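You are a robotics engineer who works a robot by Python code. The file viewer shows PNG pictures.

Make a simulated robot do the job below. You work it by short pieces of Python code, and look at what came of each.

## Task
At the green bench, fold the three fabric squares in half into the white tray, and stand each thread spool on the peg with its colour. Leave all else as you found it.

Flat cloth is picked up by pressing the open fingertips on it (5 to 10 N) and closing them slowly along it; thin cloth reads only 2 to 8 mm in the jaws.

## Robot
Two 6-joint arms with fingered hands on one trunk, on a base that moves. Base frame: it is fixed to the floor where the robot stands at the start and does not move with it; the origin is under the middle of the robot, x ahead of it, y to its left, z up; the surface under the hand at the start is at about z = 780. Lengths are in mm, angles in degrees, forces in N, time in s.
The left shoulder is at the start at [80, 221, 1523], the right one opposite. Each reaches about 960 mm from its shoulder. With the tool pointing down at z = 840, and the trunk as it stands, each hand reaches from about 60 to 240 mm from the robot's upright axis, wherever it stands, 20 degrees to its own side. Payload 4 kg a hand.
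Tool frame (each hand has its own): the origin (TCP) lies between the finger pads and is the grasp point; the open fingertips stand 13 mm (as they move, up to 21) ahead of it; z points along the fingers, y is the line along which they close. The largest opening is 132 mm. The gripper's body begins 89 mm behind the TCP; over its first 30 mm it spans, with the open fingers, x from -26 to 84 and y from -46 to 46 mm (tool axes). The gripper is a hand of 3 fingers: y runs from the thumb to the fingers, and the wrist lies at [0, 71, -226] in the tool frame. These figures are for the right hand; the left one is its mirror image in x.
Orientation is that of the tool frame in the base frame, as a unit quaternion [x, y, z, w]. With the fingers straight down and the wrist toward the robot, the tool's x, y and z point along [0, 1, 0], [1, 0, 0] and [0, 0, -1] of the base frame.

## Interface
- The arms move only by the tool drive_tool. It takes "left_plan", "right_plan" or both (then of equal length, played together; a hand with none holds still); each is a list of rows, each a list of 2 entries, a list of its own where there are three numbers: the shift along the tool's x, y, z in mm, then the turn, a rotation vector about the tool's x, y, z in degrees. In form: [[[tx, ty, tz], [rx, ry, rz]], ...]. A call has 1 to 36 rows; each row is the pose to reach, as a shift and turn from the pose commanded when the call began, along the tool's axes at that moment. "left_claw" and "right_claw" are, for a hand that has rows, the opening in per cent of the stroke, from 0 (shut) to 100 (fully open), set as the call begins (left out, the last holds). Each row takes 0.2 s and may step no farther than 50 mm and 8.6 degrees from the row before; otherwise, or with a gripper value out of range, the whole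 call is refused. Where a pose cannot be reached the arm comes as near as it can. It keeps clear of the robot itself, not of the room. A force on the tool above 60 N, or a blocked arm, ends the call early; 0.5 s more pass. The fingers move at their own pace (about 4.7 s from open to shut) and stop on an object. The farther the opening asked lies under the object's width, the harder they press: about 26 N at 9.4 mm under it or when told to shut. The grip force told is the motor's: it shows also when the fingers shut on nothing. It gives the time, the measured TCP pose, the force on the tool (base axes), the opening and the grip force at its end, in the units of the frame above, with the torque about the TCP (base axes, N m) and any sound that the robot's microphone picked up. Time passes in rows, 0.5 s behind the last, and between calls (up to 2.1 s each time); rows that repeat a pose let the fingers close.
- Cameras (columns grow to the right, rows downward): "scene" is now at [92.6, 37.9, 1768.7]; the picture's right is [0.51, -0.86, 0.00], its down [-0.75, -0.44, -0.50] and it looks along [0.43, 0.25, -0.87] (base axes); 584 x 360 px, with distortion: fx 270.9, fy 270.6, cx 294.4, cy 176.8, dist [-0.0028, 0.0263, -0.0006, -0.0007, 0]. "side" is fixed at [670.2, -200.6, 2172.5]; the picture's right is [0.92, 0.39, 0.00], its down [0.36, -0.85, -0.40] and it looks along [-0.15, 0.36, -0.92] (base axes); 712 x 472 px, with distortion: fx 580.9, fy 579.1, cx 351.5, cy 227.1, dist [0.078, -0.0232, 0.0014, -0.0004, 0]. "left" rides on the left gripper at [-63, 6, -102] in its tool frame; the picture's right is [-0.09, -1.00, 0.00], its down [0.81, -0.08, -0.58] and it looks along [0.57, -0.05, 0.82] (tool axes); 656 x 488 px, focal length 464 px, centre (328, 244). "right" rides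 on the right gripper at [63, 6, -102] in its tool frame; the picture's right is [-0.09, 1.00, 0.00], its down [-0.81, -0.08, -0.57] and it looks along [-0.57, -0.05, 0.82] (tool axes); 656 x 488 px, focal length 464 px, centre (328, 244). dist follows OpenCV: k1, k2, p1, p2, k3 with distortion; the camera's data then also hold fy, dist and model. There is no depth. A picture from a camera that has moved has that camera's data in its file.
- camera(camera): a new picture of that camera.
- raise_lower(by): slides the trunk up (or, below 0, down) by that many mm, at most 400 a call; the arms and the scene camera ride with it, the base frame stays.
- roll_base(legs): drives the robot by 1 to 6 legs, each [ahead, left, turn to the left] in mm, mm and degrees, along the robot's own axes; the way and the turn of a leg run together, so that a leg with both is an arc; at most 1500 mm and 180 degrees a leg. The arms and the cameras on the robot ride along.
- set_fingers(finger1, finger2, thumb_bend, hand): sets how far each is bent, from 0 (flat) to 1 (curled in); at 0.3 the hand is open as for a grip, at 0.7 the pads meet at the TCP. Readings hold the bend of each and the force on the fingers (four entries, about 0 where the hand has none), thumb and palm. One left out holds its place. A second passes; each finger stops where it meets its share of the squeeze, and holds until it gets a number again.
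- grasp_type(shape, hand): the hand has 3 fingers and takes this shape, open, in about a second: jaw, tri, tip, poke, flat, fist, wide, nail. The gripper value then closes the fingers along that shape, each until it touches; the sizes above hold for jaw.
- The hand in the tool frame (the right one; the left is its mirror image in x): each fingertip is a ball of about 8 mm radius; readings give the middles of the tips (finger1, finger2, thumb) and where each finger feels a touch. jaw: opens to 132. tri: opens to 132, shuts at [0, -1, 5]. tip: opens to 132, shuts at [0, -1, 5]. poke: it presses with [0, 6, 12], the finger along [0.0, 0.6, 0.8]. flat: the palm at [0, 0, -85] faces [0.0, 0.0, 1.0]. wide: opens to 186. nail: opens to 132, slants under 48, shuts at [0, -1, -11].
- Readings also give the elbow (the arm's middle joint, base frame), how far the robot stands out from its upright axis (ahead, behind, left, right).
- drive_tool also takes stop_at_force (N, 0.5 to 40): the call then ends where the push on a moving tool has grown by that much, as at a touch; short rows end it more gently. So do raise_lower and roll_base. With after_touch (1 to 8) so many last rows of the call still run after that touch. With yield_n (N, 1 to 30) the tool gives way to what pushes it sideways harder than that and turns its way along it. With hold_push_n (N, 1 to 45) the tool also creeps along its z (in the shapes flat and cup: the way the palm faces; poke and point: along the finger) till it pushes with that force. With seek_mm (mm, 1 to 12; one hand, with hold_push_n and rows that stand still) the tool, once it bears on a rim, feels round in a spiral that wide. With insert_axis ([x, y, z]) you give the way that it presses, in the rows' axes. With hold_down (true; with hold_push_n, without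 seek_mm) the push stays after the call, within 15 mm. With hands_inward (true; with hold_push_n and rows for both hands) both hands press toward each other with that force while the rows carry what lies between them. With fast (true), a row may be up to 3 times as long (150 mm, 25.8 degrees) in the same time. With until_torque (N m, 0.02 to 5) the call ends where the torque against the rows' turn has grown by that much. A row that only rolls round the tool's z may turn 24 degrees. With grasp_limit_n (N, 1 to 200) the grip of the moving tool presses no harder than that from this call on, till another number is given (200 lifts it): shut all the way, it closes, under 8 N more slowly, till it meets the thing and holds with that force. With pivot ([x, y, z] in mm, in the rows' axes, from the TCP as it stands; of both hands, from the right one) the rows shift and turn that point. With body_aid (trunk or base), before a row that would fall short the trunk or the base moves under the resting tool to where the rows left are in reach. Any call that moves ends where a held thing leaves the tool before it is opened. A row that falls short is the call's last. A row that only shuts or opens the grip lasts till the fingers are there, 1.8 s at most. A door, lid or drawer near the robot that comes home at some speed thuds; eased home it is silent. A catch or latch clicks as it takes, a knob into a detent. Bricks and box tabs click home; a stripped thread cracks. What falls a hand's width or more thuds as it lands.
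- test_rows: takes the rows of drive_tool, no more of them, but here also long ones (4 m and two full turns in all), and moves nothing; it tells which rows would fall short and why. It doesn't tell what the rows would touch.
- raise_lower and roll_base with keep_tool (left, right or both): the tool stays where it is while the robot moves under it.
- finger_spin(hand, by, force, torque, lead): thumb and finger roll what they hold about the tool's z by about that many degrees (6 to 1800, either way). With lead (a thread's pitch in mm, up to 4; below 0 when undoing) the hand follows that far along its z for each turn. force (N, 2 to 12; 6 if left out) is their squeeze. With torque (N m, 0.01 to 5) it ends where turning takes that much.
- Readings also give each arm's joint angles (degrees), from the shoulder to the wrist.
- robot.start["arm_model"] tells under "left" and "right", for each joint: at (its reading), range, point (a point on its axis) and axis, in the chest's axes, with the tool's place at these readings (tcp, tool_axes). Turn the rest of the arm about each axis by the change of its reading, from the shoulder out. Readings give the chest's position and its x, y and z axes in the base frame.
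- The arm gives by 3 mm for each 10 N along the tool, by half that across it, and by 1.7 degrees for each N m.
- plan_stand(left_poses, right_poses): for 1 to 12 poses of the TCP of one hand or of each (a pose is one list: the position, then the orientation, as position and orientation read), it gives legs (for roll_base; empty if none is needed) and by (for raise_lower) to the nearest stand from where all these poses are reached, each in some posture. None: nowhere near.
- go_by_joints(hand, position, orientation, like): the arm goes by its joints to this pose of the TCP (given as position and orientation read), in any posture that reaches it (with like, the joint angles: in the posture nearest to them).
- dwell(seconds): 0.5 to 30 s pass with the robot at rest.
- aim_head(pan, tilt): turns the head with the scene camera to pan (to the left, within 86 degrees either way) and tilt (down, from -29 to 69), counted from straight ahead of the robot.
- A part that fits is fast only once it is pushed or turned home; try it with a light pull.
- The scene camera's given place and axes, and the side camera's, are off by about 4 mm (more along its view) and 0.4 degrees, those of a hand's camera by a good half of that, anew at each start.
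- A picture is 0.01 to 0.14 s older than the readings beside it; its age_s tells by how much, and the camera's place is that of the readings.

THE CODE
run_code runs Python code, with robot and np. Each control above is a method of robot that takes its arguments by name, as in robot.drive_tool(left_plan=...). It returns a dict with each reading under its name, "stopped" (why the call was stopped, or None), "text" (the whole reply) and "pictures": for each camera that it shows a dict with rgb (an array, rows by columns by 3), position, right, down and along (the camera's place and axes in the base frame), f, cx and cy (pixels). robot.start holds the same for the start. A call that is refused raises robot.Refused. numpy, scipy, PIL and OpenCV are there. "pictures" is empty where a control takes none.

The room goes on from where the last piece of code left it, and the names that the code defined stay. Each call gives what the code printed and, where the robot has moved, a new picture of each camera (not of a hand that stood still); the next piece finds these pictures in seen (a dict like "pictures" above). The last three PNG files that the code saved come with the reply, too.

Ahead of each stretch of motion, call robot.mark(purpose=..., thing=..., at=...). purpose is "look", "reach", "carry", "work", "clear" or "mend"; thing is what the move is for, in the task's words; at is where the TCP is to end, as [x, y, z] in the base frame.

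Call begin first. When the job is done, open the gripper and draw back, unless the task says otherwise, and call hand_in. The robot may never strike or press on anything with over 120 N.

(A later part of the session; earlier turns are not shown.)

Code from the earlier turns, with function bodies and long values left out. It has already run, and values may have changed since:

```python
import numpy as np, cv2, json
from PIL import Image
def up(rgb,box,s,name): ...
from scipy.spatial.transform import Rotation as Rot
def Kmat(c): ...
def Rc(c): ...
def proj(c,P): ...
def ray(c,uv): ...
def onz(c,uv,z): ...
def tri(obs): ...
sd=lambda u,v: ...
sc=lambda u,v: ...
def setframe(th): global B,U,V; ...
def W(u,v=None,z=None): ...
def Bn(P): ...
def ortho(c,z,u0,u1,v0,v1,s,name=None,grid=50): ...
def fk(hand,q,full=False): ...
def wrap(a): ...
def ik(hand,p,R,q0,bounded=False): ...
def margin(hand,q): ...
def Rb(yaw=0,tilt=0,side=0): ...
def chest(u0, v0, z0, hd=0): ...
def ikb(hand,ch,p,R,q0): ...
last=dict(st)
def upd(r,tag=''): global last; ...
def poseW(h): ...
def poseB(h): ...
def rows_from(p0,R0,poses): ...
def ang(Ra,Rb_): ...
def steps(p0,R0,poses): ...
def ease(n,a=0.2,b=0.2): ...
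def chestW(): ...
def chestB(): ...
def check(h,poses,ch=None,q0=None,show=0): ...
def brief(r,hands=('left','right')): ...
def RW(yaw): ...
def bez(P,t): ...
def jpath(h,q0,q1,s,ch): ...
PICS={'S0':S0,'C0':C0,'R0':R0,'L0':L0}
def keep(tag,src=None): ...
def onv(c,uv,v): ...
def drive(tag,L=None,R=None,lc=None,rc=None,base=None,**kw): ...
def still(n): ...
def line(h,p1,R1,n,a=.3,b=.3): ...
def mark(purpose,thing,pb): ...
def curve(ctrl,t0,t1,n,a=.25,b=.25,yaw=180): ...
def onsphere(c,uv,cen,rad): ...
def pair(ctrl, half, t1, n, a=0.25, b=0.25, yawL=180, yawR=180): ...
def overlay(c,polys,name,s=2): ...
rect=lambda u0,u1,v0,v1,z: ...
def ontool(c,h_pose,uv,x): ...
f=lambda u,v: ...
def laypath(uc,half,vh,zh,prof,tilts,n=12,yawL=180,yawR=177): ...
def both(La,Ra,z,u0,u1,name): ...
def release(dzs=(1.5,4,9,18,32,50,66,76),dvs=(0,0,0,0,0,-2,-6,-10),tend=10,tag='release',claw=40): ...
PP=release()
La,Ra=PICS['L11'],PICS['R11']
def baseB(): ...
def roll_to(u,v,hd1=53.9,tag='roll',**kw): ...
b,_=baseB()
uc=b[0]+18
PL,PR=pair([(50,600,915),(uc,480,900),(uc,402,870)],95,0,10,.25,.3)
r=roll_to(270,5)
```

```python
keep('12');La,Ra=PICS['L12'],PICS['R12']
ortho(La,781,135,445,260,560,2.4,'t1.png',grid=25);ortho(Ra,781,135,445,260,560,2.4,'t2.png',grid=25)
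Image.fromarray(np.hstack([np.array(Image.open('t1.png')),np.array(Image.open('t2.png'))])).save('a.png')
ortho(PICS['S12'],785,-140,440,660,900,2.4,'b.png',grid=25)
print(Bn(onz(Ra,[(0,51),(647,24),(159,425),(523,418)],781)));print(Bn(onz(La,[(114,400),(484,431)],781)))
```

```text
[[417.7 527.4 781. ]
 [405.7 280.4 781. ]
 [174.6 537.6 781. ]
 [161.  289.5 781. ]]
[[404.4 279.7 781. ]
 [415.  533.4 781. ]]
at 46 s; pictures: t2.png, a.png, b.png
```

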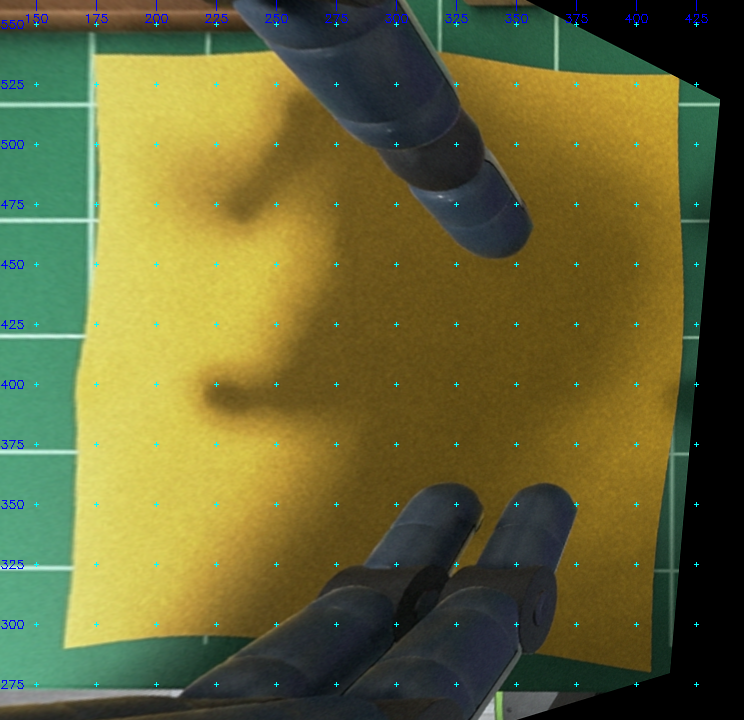

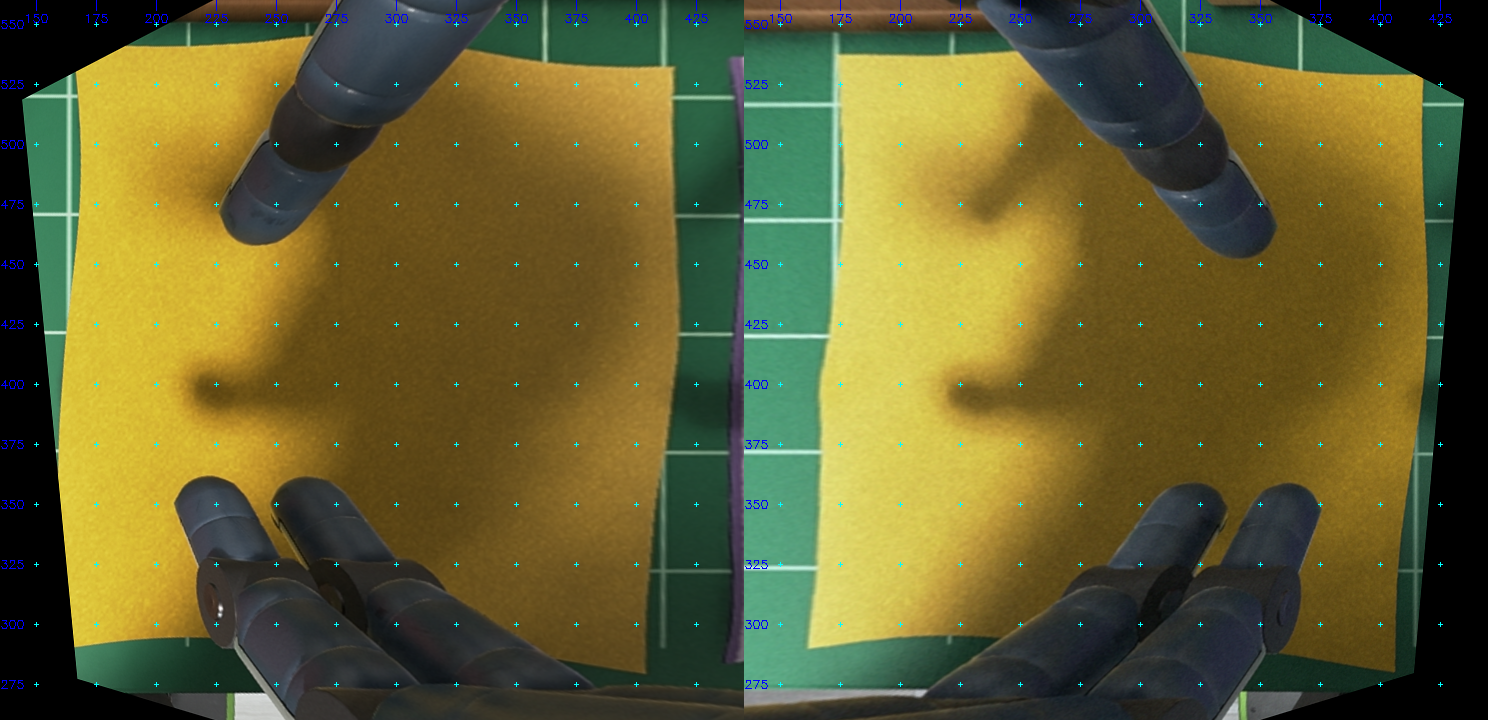

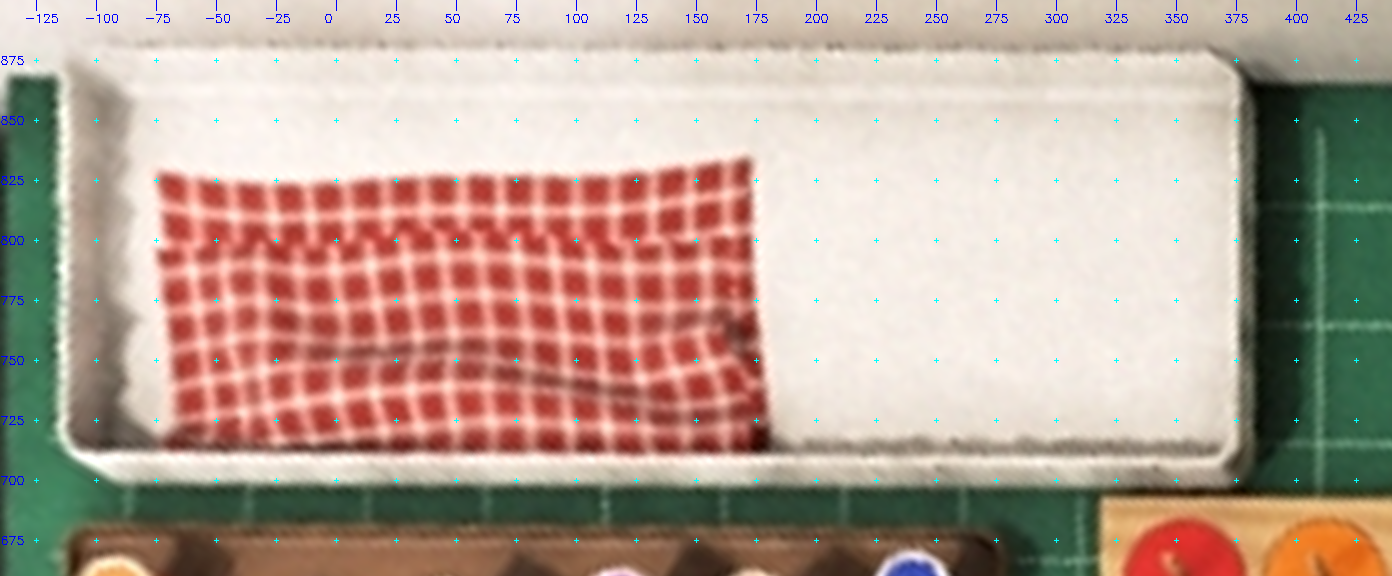

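```python
def pinch(thing,pL,pR,n=6):
    mark('reach',thing,(pR[0],pR[1],794))
    r=drive('down',line('left',(*pL,797.5),Rb(180,-.7),n,.2,.5),line('right',(*pR,797.5),Rb(180,-.4),n,.2,.5));brief(r)
    if r['stopped']: return r
    r=upd(robot.drive_tool(left_plan=still(4),right_plan=still(4),hold_push_n=7),'press');brief(r)
    print(Bn(r['left_ft_torque'])*100,Bn(r['right_ft_torque'])*100)
    if r['stopped'] or min(r['left_force'][2],r['right_force'][2])<4: return r
    mark('work',thing,(pR[0],pR[1],793))
    r=upd(robot.drive_tool(left_plan=still(11),right_plan=still(11),left_claw=0,right_claw=0,hold_push_n=7),'pinch');brief(r)
    print(r['left_fingertips'],r['right_fingertips'])
    return r
r=pinch('yellow fabric square',(194,404),(388,395.5))
```

```text
stopped: None t 47.8 base [225.2, -157.1, 53.1] chest z 1323.1
left [193.  403.4 797.3] z [  -0.   -1. -100.] yaw 180.0 F [ 0.3 -0.2 -0.4] w 53.4 grip 0.0 q [-29.1, -14.1, 0.0, 122.8, -19.1, -74.1, -151.0]
right [387.4 395.4 797.6] z [   0.   -1. -100.] yaw -179.6 F [0.1 0.4 0.2] w 53.4 grip 0.1 q [-25.0, -17.0, 0.0, 125.1, -16.2, -71.8, -155.8]
stopped: None t 49.3 base [225.2, -157.1, 53.1] chest z 1323.2
left [193.2 404.3 794.5] z [  -0.   -1. -100.] yaw 180.0 F [-0.7 -1.   9.3] w 53.7 grip 0.2 q [-29.0, -14.1, 0.0, 122.2, -19.3, -73.2, -150.8]
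right [387.4 395.  794.3] z [   0.   -0. -100.] yaw -179.6 F [1.2 0.6 8.5] w 53.4 grip 0.1 q [-25.0, -17.1, 0.0, 124.6, -16.3, -71.1, -155.6]
[3.3 7.4 2. ] [-8.2  2.7  2. ]
stopped: stopped in row 1 (left hand): the held thing left the tool; the commanded pose is now the measured one t 52.1 base [225.2, -157.1, 53.1] chest z 1322.9
left [193.5 404.1 791.4] z [  -0.   -1. -100.] yaw 180.0 F [0.7 0.2 0.8] w 13.5 grip 26.5 q [-29.1, -14.1, 0.0, 121.8, -19.3, -73.1, -150.6]
right [387.  396.1 793.2] z [   0.   -1. -100.] yaw -179.6 F [ 0.7 -0.7  4.5] w 7.8 grip 26.4 q [-24.9, -16.9, 0.0, 124.4, -16.1, -71.2, -155.7]
[[-11.7, 6.8, 1.8], [11.9, 6.0, 2.3], [-0.4, -9.0, 0.4]] [[11.7, 1.2, 1.8], [-12.3, 4.7, 2.0], [0.3, -2.2, -2.5]]
at 52 s; pictures: scene, right, left, side
```

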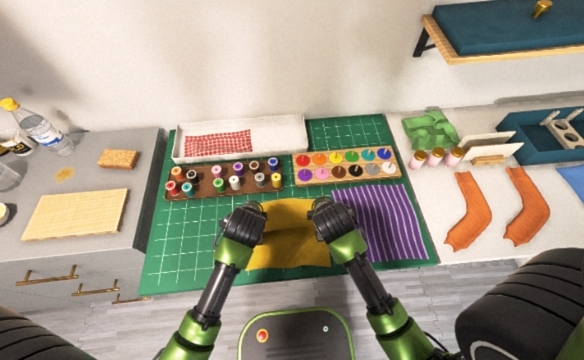

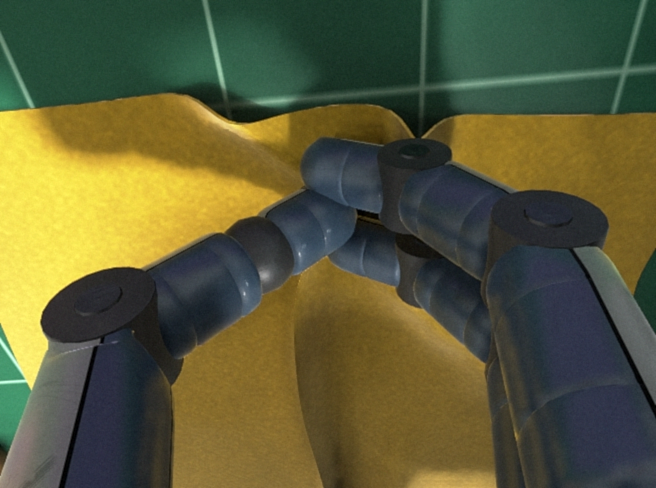

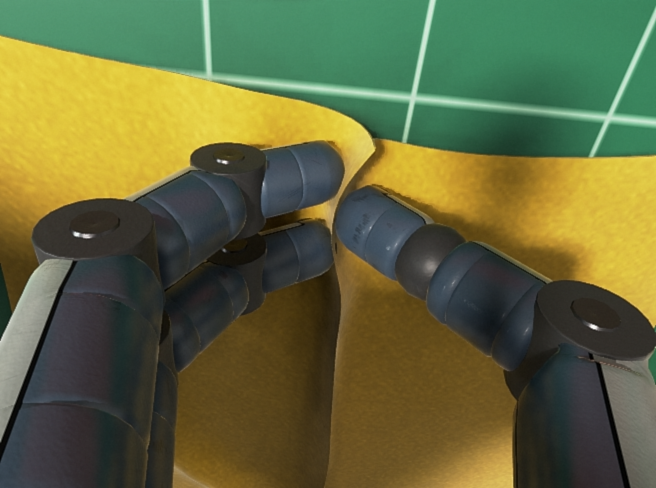

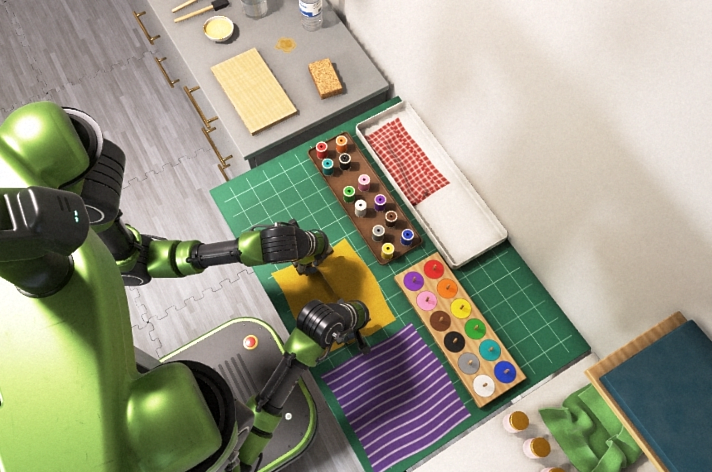

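```python
keep('13');La,Ra,Sa=PICS['L13'],PICS['R13'],PICS['S13']
print(last['text'])
up(Ra['rgb'],(130,60,500,488),3,'a.png');up(La['rgb'],(200,60,520,488),3,'b.png');ortho(Sa,781,120,460,260,560,3,'c.png',grid=25);
```

```text
clock: 52.1
left_position: [394.4, 212.5, 791.4]
left_orientation: [0.951, -0.31, -0.003, 0.004]
left_force: [0.7, -0.3, 0.8]
left_ft_torque: [0.06, 0.08, 0.01]
left_gripper_width: 13.5
left_finger_force: 26.5
left_shape: jaw
left_bend: [0.71, 0.72, 0.67]
left_finger forces: [0.0, 0.0, 0.0, 0.1, 0.1, 0.1]
left_fingertips: [[-11.7, 6.8, 1.8], [11.9, 6.0, 2.3], [-0.4, -9.0, 0.4]]
left_joint angles: [-29.1, -14.1, 0.0, 121.8, -19.3, -73.1, -150.6]
left_elbow: [47.0, 17.0, 950.0]
right_position: [546.1, 92.0, 793.2]
right_orientation: [0.952, -0.307, 0.001, 0.004]
right_force: [0.1, -1.0, 4.5]
right_ft_torque: [0.02, 0.01, 0.0]
right_gripper_width: 7.8
right_finger_force: 26.4
right_shape: jaw
right_bend: [0.74, 0.72, 0.83]
right_finger forces: [0.0, 0.0, 0.0, 0.0, 0.1, 0.0]
right_fingertips: [[11.7, 1.2, 1.8], [-12.3, 4.7, 2.0], [0.3, -2.2, -2.5]]
right_joint angles: [-24.9, -16.9, 0.0, 124.4, -16.1, -71.2, -155.7]
right_elbow: [437.0, -295.0, 953.0]
left joints allow a turn about the tool's z of: [10.0, -70.0]
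right joints allow a turn about the tool's z of: [70.0, -10.0]
trunk travel left (down, up): [-576.0, 264.0]
robot x, y, heading: [225.2, -157.1, 53.1]
stands out: [460.0, 290.0, 320.0, 320.0]
chest position: [227.0, -155.3, 1322.9]
chest axes: [[0.596, 0.803, -0.0008], [-0.803, 0.596, 0.0], [0.0005, 0.0007, 1.0]]
head pan, tilt: [-4.9, 57.9]
stopped in row 1 (left hand): the held thing left the tool; the commanded pose is now the measured one
at 52 s; pictures: a.png, b.png, c.png
```

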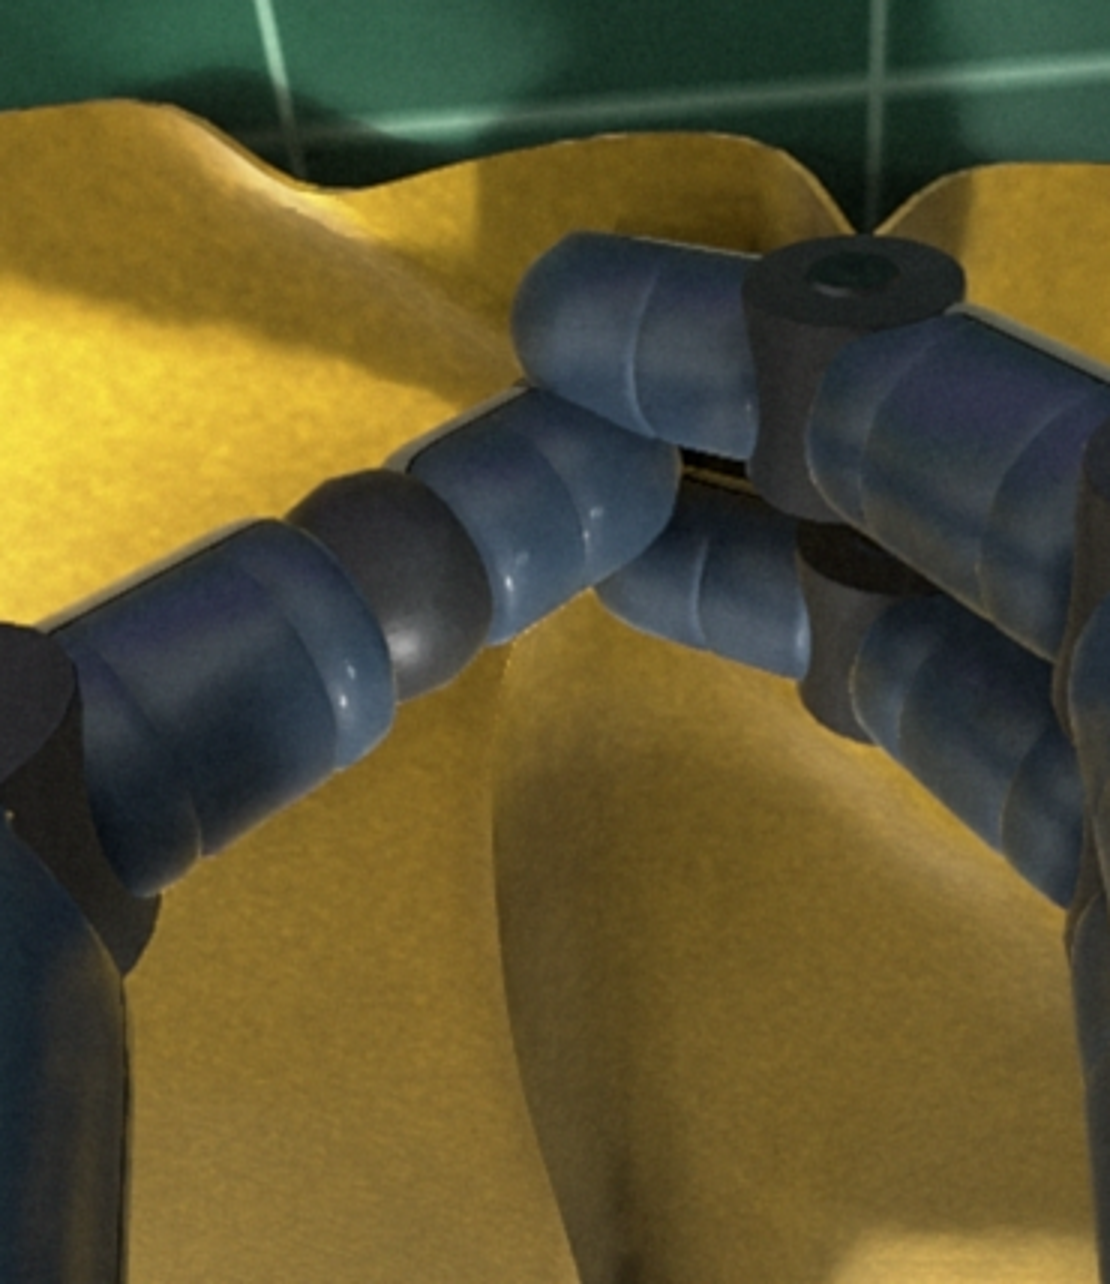

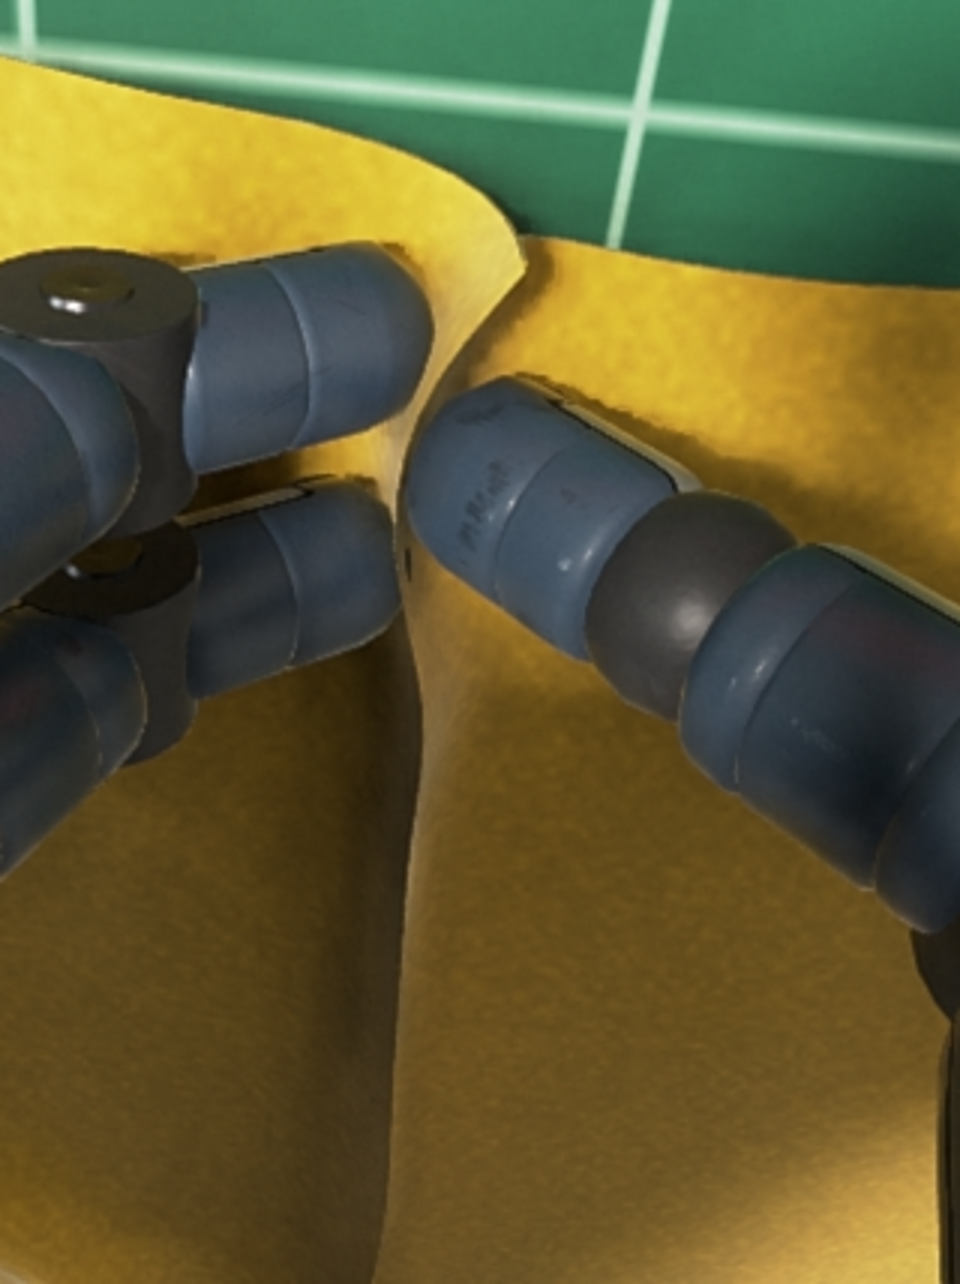

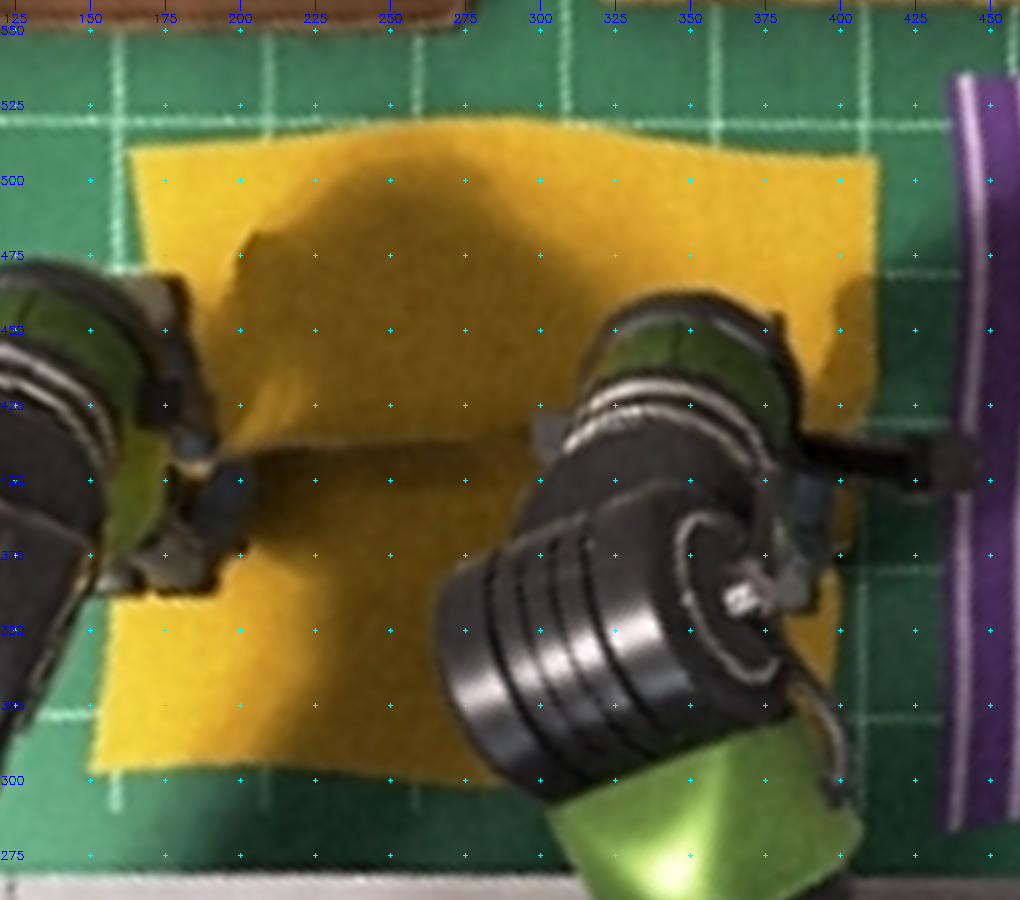

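```python
pl,Rl=poseB('left');pr,Rr=poseB('right')
mark('carry','yellow fabric square',pr+[0,0,30])
r=drive('lift',line('left',pl+[0,0,32],Rl,4),line('right',pr+[0,0,30],Rr,4));brief(r);print(r['left_fingertips'],r['right_fingertips'])
```

```text
stopped: None t 53.5 base [225.2, -157.1, 53.1] chest z 1323.1
left [193.5 404.  823.4] z [  -0.   -1. -100.] yaw 180.0 F [ 0.9  0.  -0.4] w 12.9 grip 26.2 q [-29.1, -12.9, 0.0, 126.3, -18.8, -78.5, -152.5]
right [387.1 396.2 821.7] z [   0.   -1. -100.] yaw -179.6 F [-0.3  0.1 -0.9] w 1.8 grip 26.6 q [-25.0, -15.8, 0.0, 128.4, -15.8, -76.2, -157.1]
[[-12.1, 5.1, 2.3], [11.9, 6.0, 2.3], [-0.4, -9.0, 0.4]] [[11.9, 0.6, 2.0], [-12.4, 1.7, 2.0], [0.4, -2.1, -0.9]]
at 54 s; pictures: scene, right, left, side
```

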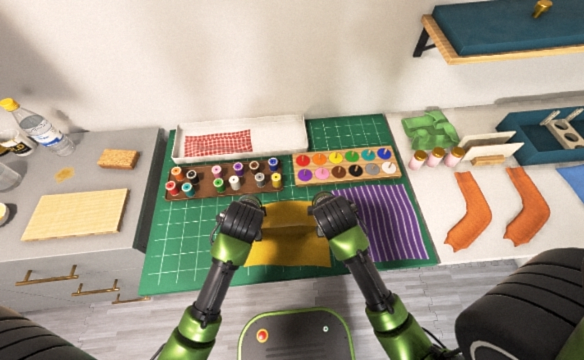

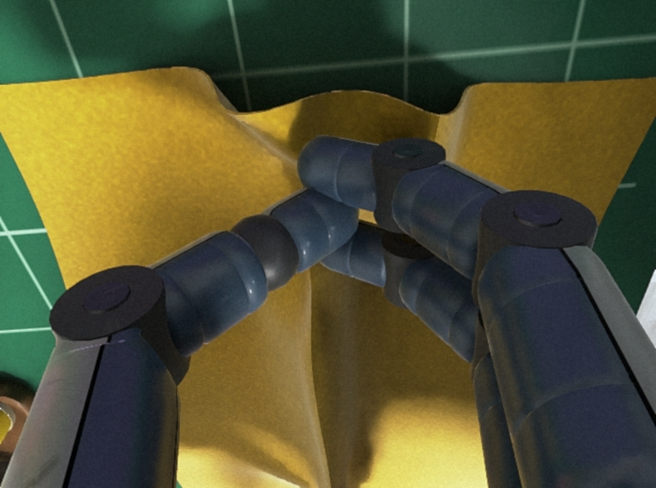

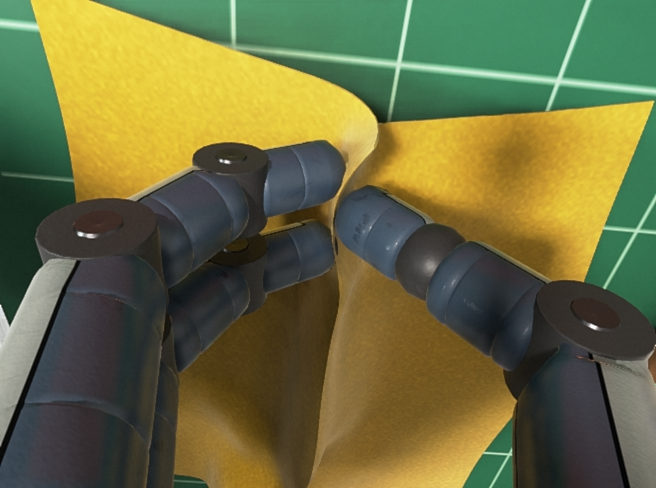

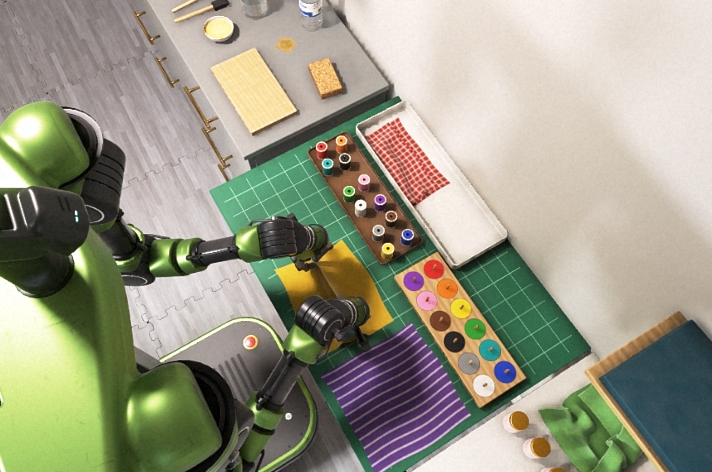

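```python
keep('14');La,Ra,Sa,Ca=[PICS[k+'14'] for k in 'LRSC']
up(Ra['rgb'],(130,40,520,488),3,'a.png');up(Ca['rgb'],(220,180,380,280),8,'b.png');ortho(Sa,781,120,460,260,560,3,'c.png',grid=25);
print(Bn(onz(Ra,[(0,85),(200,68),(240,112),(350,91),(450,113),(470,84),(655,80)],781)))
print(Bn(onz(PICS['R13'],[(0,112),(185,95),(240,123),(360,104),(418,139),(450,115),(655,113)],781)))
print(Bn(onz(La,[(653,101),(30,-8)],781)))
```

```text
[[418.1 492.5 781. ]
 [417.6 431.6 781. ]
 [403.5 422.4 781. ]
 [407.  387.8 781. ]
 [397.3 357.  781. ]
 [405.8 351.5 781. ]
 [402.  295.8 781. ]]
[[418.2 475.5 781. ]
 [418.3 428.7 781. ]
 [410.1 416.7 781. ]
 [412.3 386.3 781. ]
 [401.8 371.7 781. ]
 [407.5 363.8 781. ]
 [403.4 312.4 781. ]]
[[166.4 502.3 781. ]
 [154.1 316.2 781. ]]
at 54 s; pictures: a.png, b.png, c.png
```

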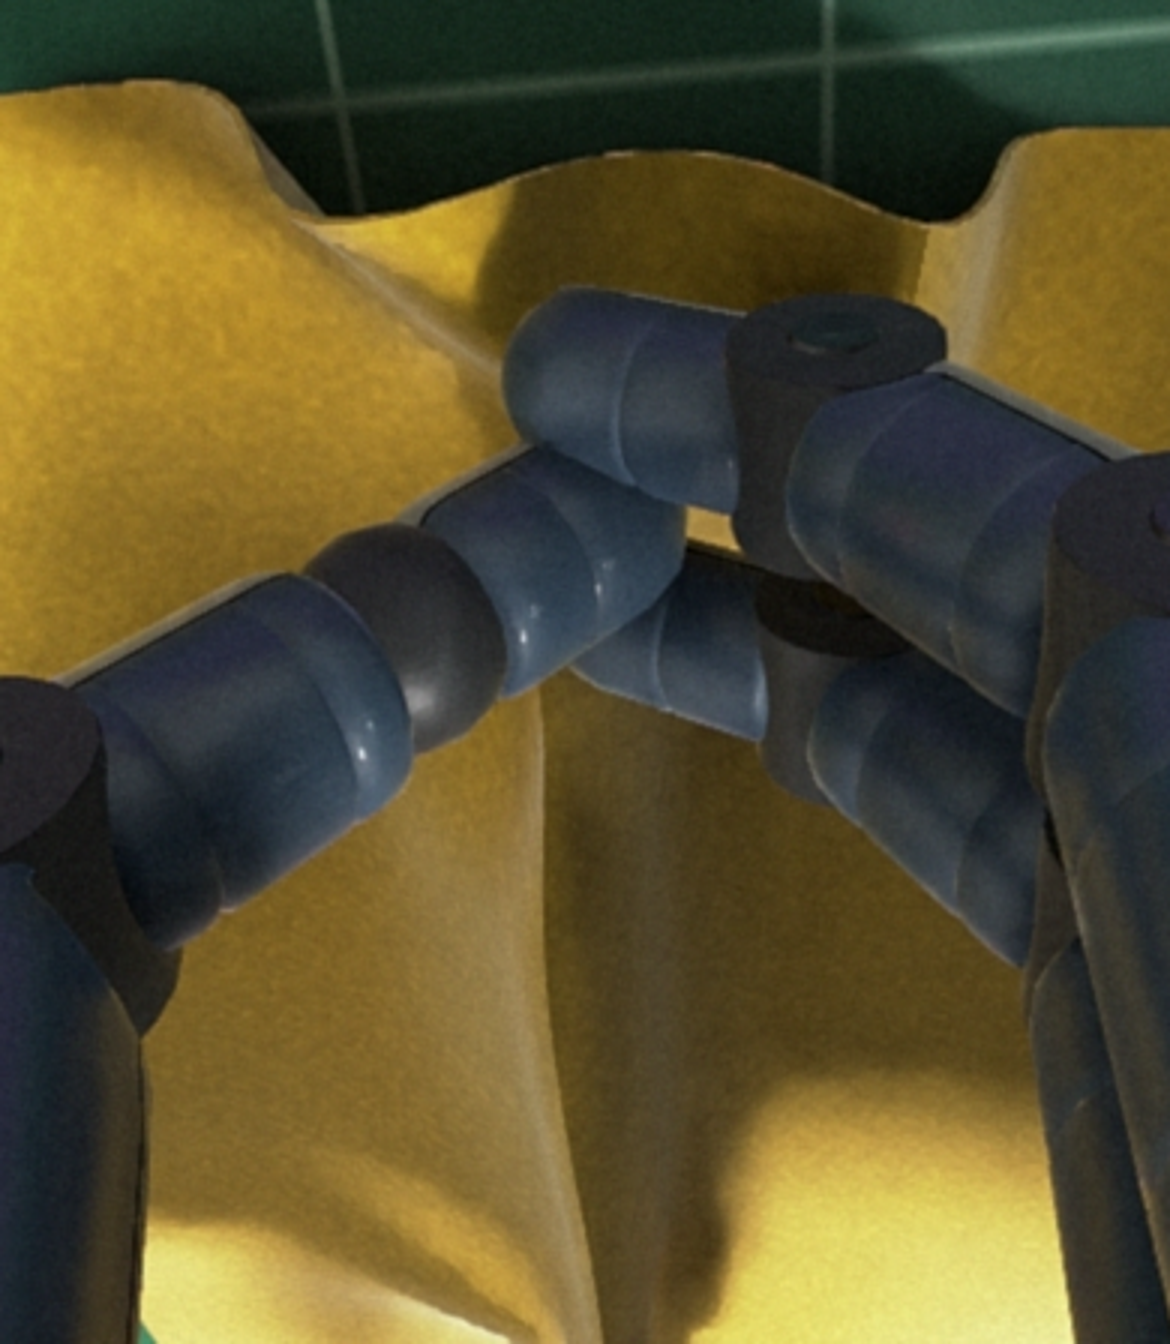

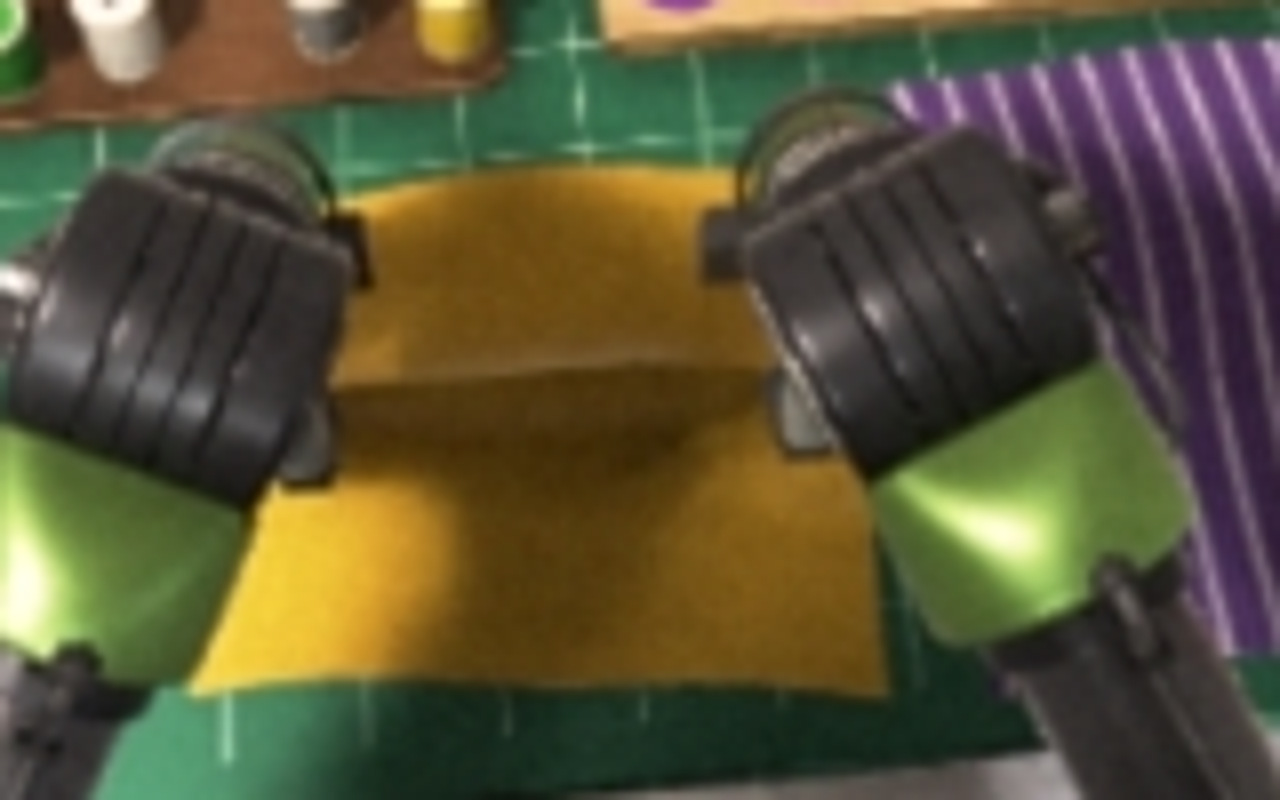

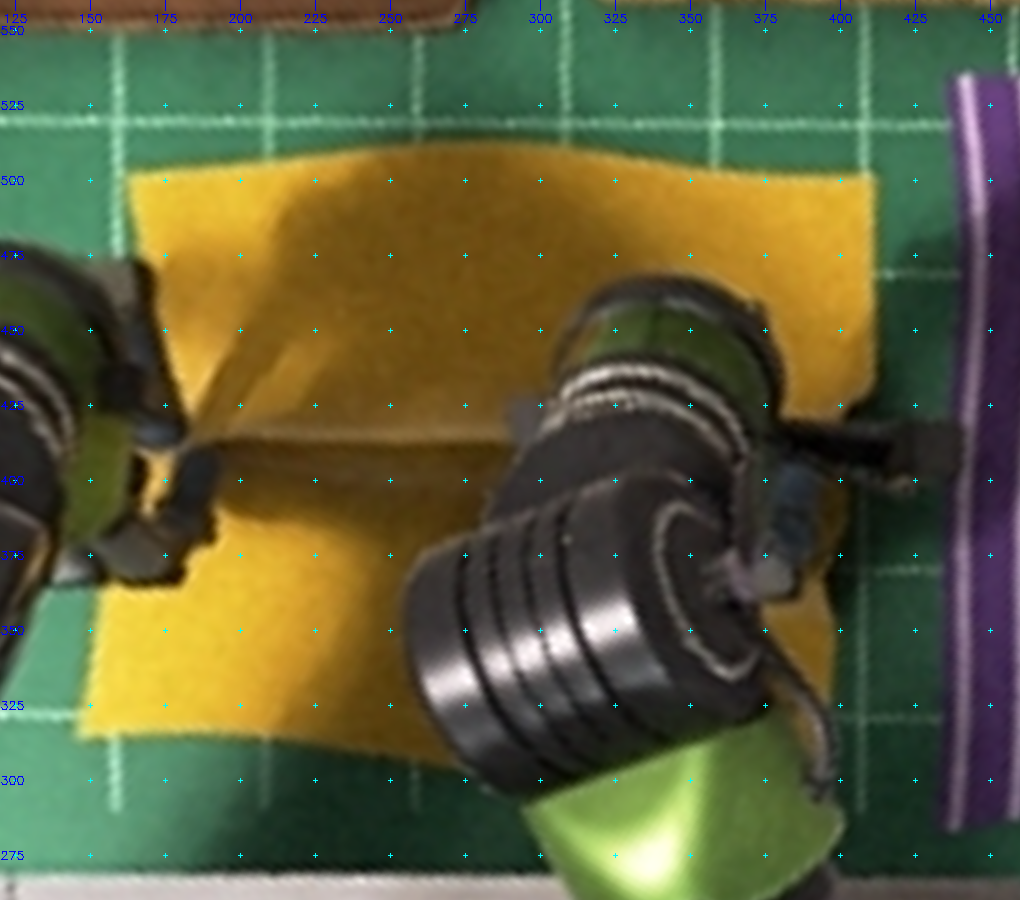

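```python
def curve3d(c1,pts1,c2,pts2):
    pts2=np.array(pts2,float);out=[]
    for uv in pts1:
        d=ray(c1,uv)[0];ts=np.arange(60,400,.25);P=c1['position']+ts[:,None]*d;p=proj(c2,P)
        o=np.argsort(pts2[:,0]);e=np.abs(p[:,1]-np.interp(p[:,0],pts2[o,0],pts2[o,1]));e[(P[:,2]<775)]=99
        i=e.argmin();out.append(np.r_[Bn(P[i]),e[i],p[i]])
    return np.array(out)
g=lambda x0,y0,s:(lambda u,v:(x0+(u+.5)/s-.5,y0+(v+.5)/s-.5))
fr=g(130,40,3);fc=g(220,180,8)
print(curve3d(Ra,[fr(541,700),fr(544,850),fr(548,1000),fr(570,1150),fr(598,1330)],Ca,[fc(330,388),fc(480,380),fc(560,370),fc(640,364),fc(780,370),fc(900,372)]))
print(proj(Ca,W([[193.5,406,825],[387,398,815],[387,410,805]])),[(np.array(p)-[220,180])*8 for p in proj(Ca,W([[193.5,406,825],[387,398,815],[387,410,805]]))])
```

```text
[[364.  404.  814.2   0.  312.6 225.6]
 [345.6 405.7 816.5   0.  306.4 225.4]
 [325.1 407.4 819.4   0.  299.4 225.1]
 [297.6 407.5 820.    0.  290.1 225.8]
 [250.1 408.1 817.4   0.  274.  227.4]]
[[254.4 228.8]
 [320.6 226.7]
 [319.8 224.2]] [array([275.1, 390.5]), array([804.9, 373.9]), array([798.1, 353.8])]
at 54 s; pictures: none, as the robot has not moved
```

```python
PL,PR=pair([(290,400,920),(285,430,965),(280,470,972)],95.5,8,10,yawR=180)
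print(check('left',PL)[:2],check('right',PR)[:2],[round(np.linalg.norm(a[0]-b[0]),1) for a,b in zip(PL,PR)])
mark('carry','yellow fabric square',PR[-1][0])
r=drive('lift',PL,PR);brief(r)
```

```text
(np.float64(7.7), np.float64(0.0)) (np.float64(7.0), np.float64(0.0)) [np.float64(193.5), np.float64(193.0), np.float64(192.5), np.float64(192.0), np.float64(191.6), np.float64(191.4), np.float64(191.2), np.float64(191.1), np.float64(191.0), np.float64(191.0)]
stopped: stopped in row 7 (right hand): the held thing left the tool; the commanded pose is now the measured one t 55.6 base [225.2, -157.1, 53.1] chest z 1323.1
left [190.  426.2 941.1] z [   0.    9. -100.] yaw 180.0 F [ 0.2 -0.2 -0.4] w 12.6 grip 26.1 q [-28.4, -4.2, 0.0, 138.9, -20.0, -93.1, -159.9]
right [382.2 425.1 940.6] z [  -0.   10. -100.] yaw 179.9 F [-0.2  0.1 -0.6] w 1.2 grip 8.8 q [-25.3, -5.8, 0.0, 140.2, -17.5, -91.4, -162.4]
at 56 s; pictures: scene, right, left, side
```

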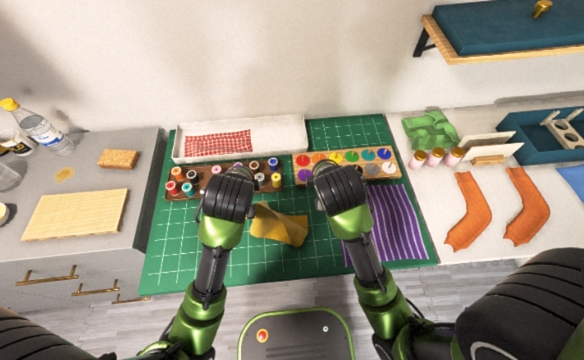

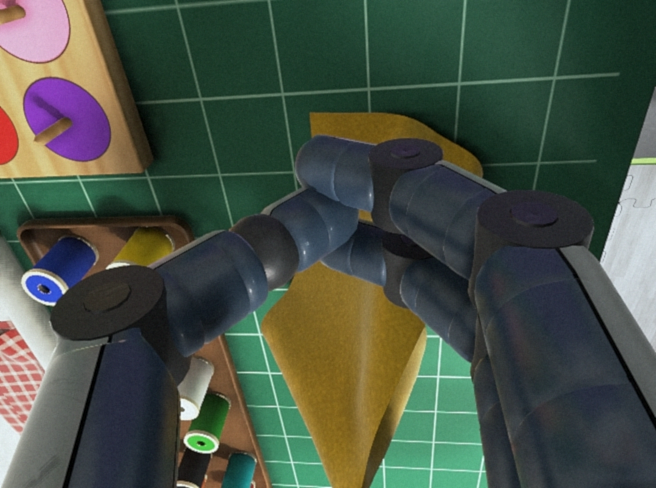

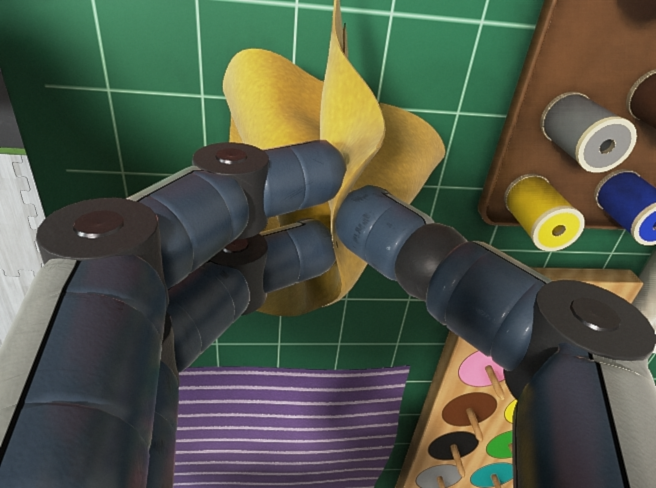

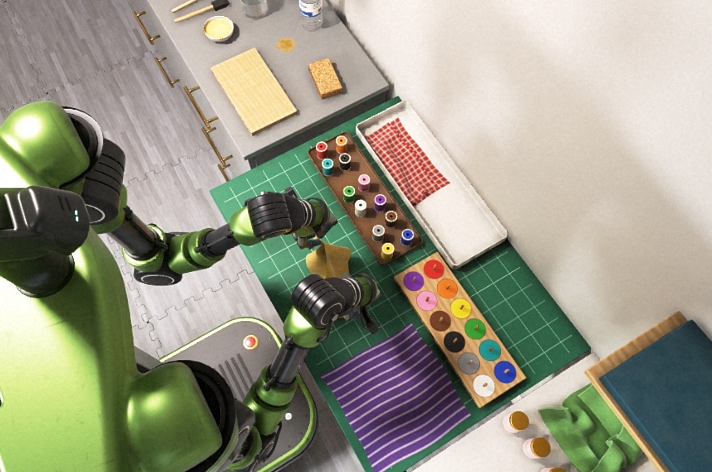

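```python
keep('15');La,Ra,Sa,Ca=[PICS[k+'15'] for k in 'LRSC']
up(La['rgb'],(190,0,480,340),3,'a.png');up(Ca['rgb'],(220,180,340,270),10,'b.png');up(Sa['rgb'],(280,210,380,300),10,'c.png')
print(Bn(onz(Ra,[(310,112),(400,113),(482,165)],781)))
print(Bn(onz(La,[(262,315),(300,315),(345,298),(250,48),(224,85),(443,152)],781)))
```

```text
[[354.7 454.4 781. ]
 [351.1 402.9 781. ]
 [316.5 354.7 781. ]]
[[379.8 407.2 781. ]
 [379.5 436.4 781. ]
 [361.4 469.7 781. ]
 [186.1 398.5 781. ]
 [206.4 384.4 781. ]
 [238.7 517.4 781. ]]
at 56 s; pictures: a.png, b.png, c.png
```

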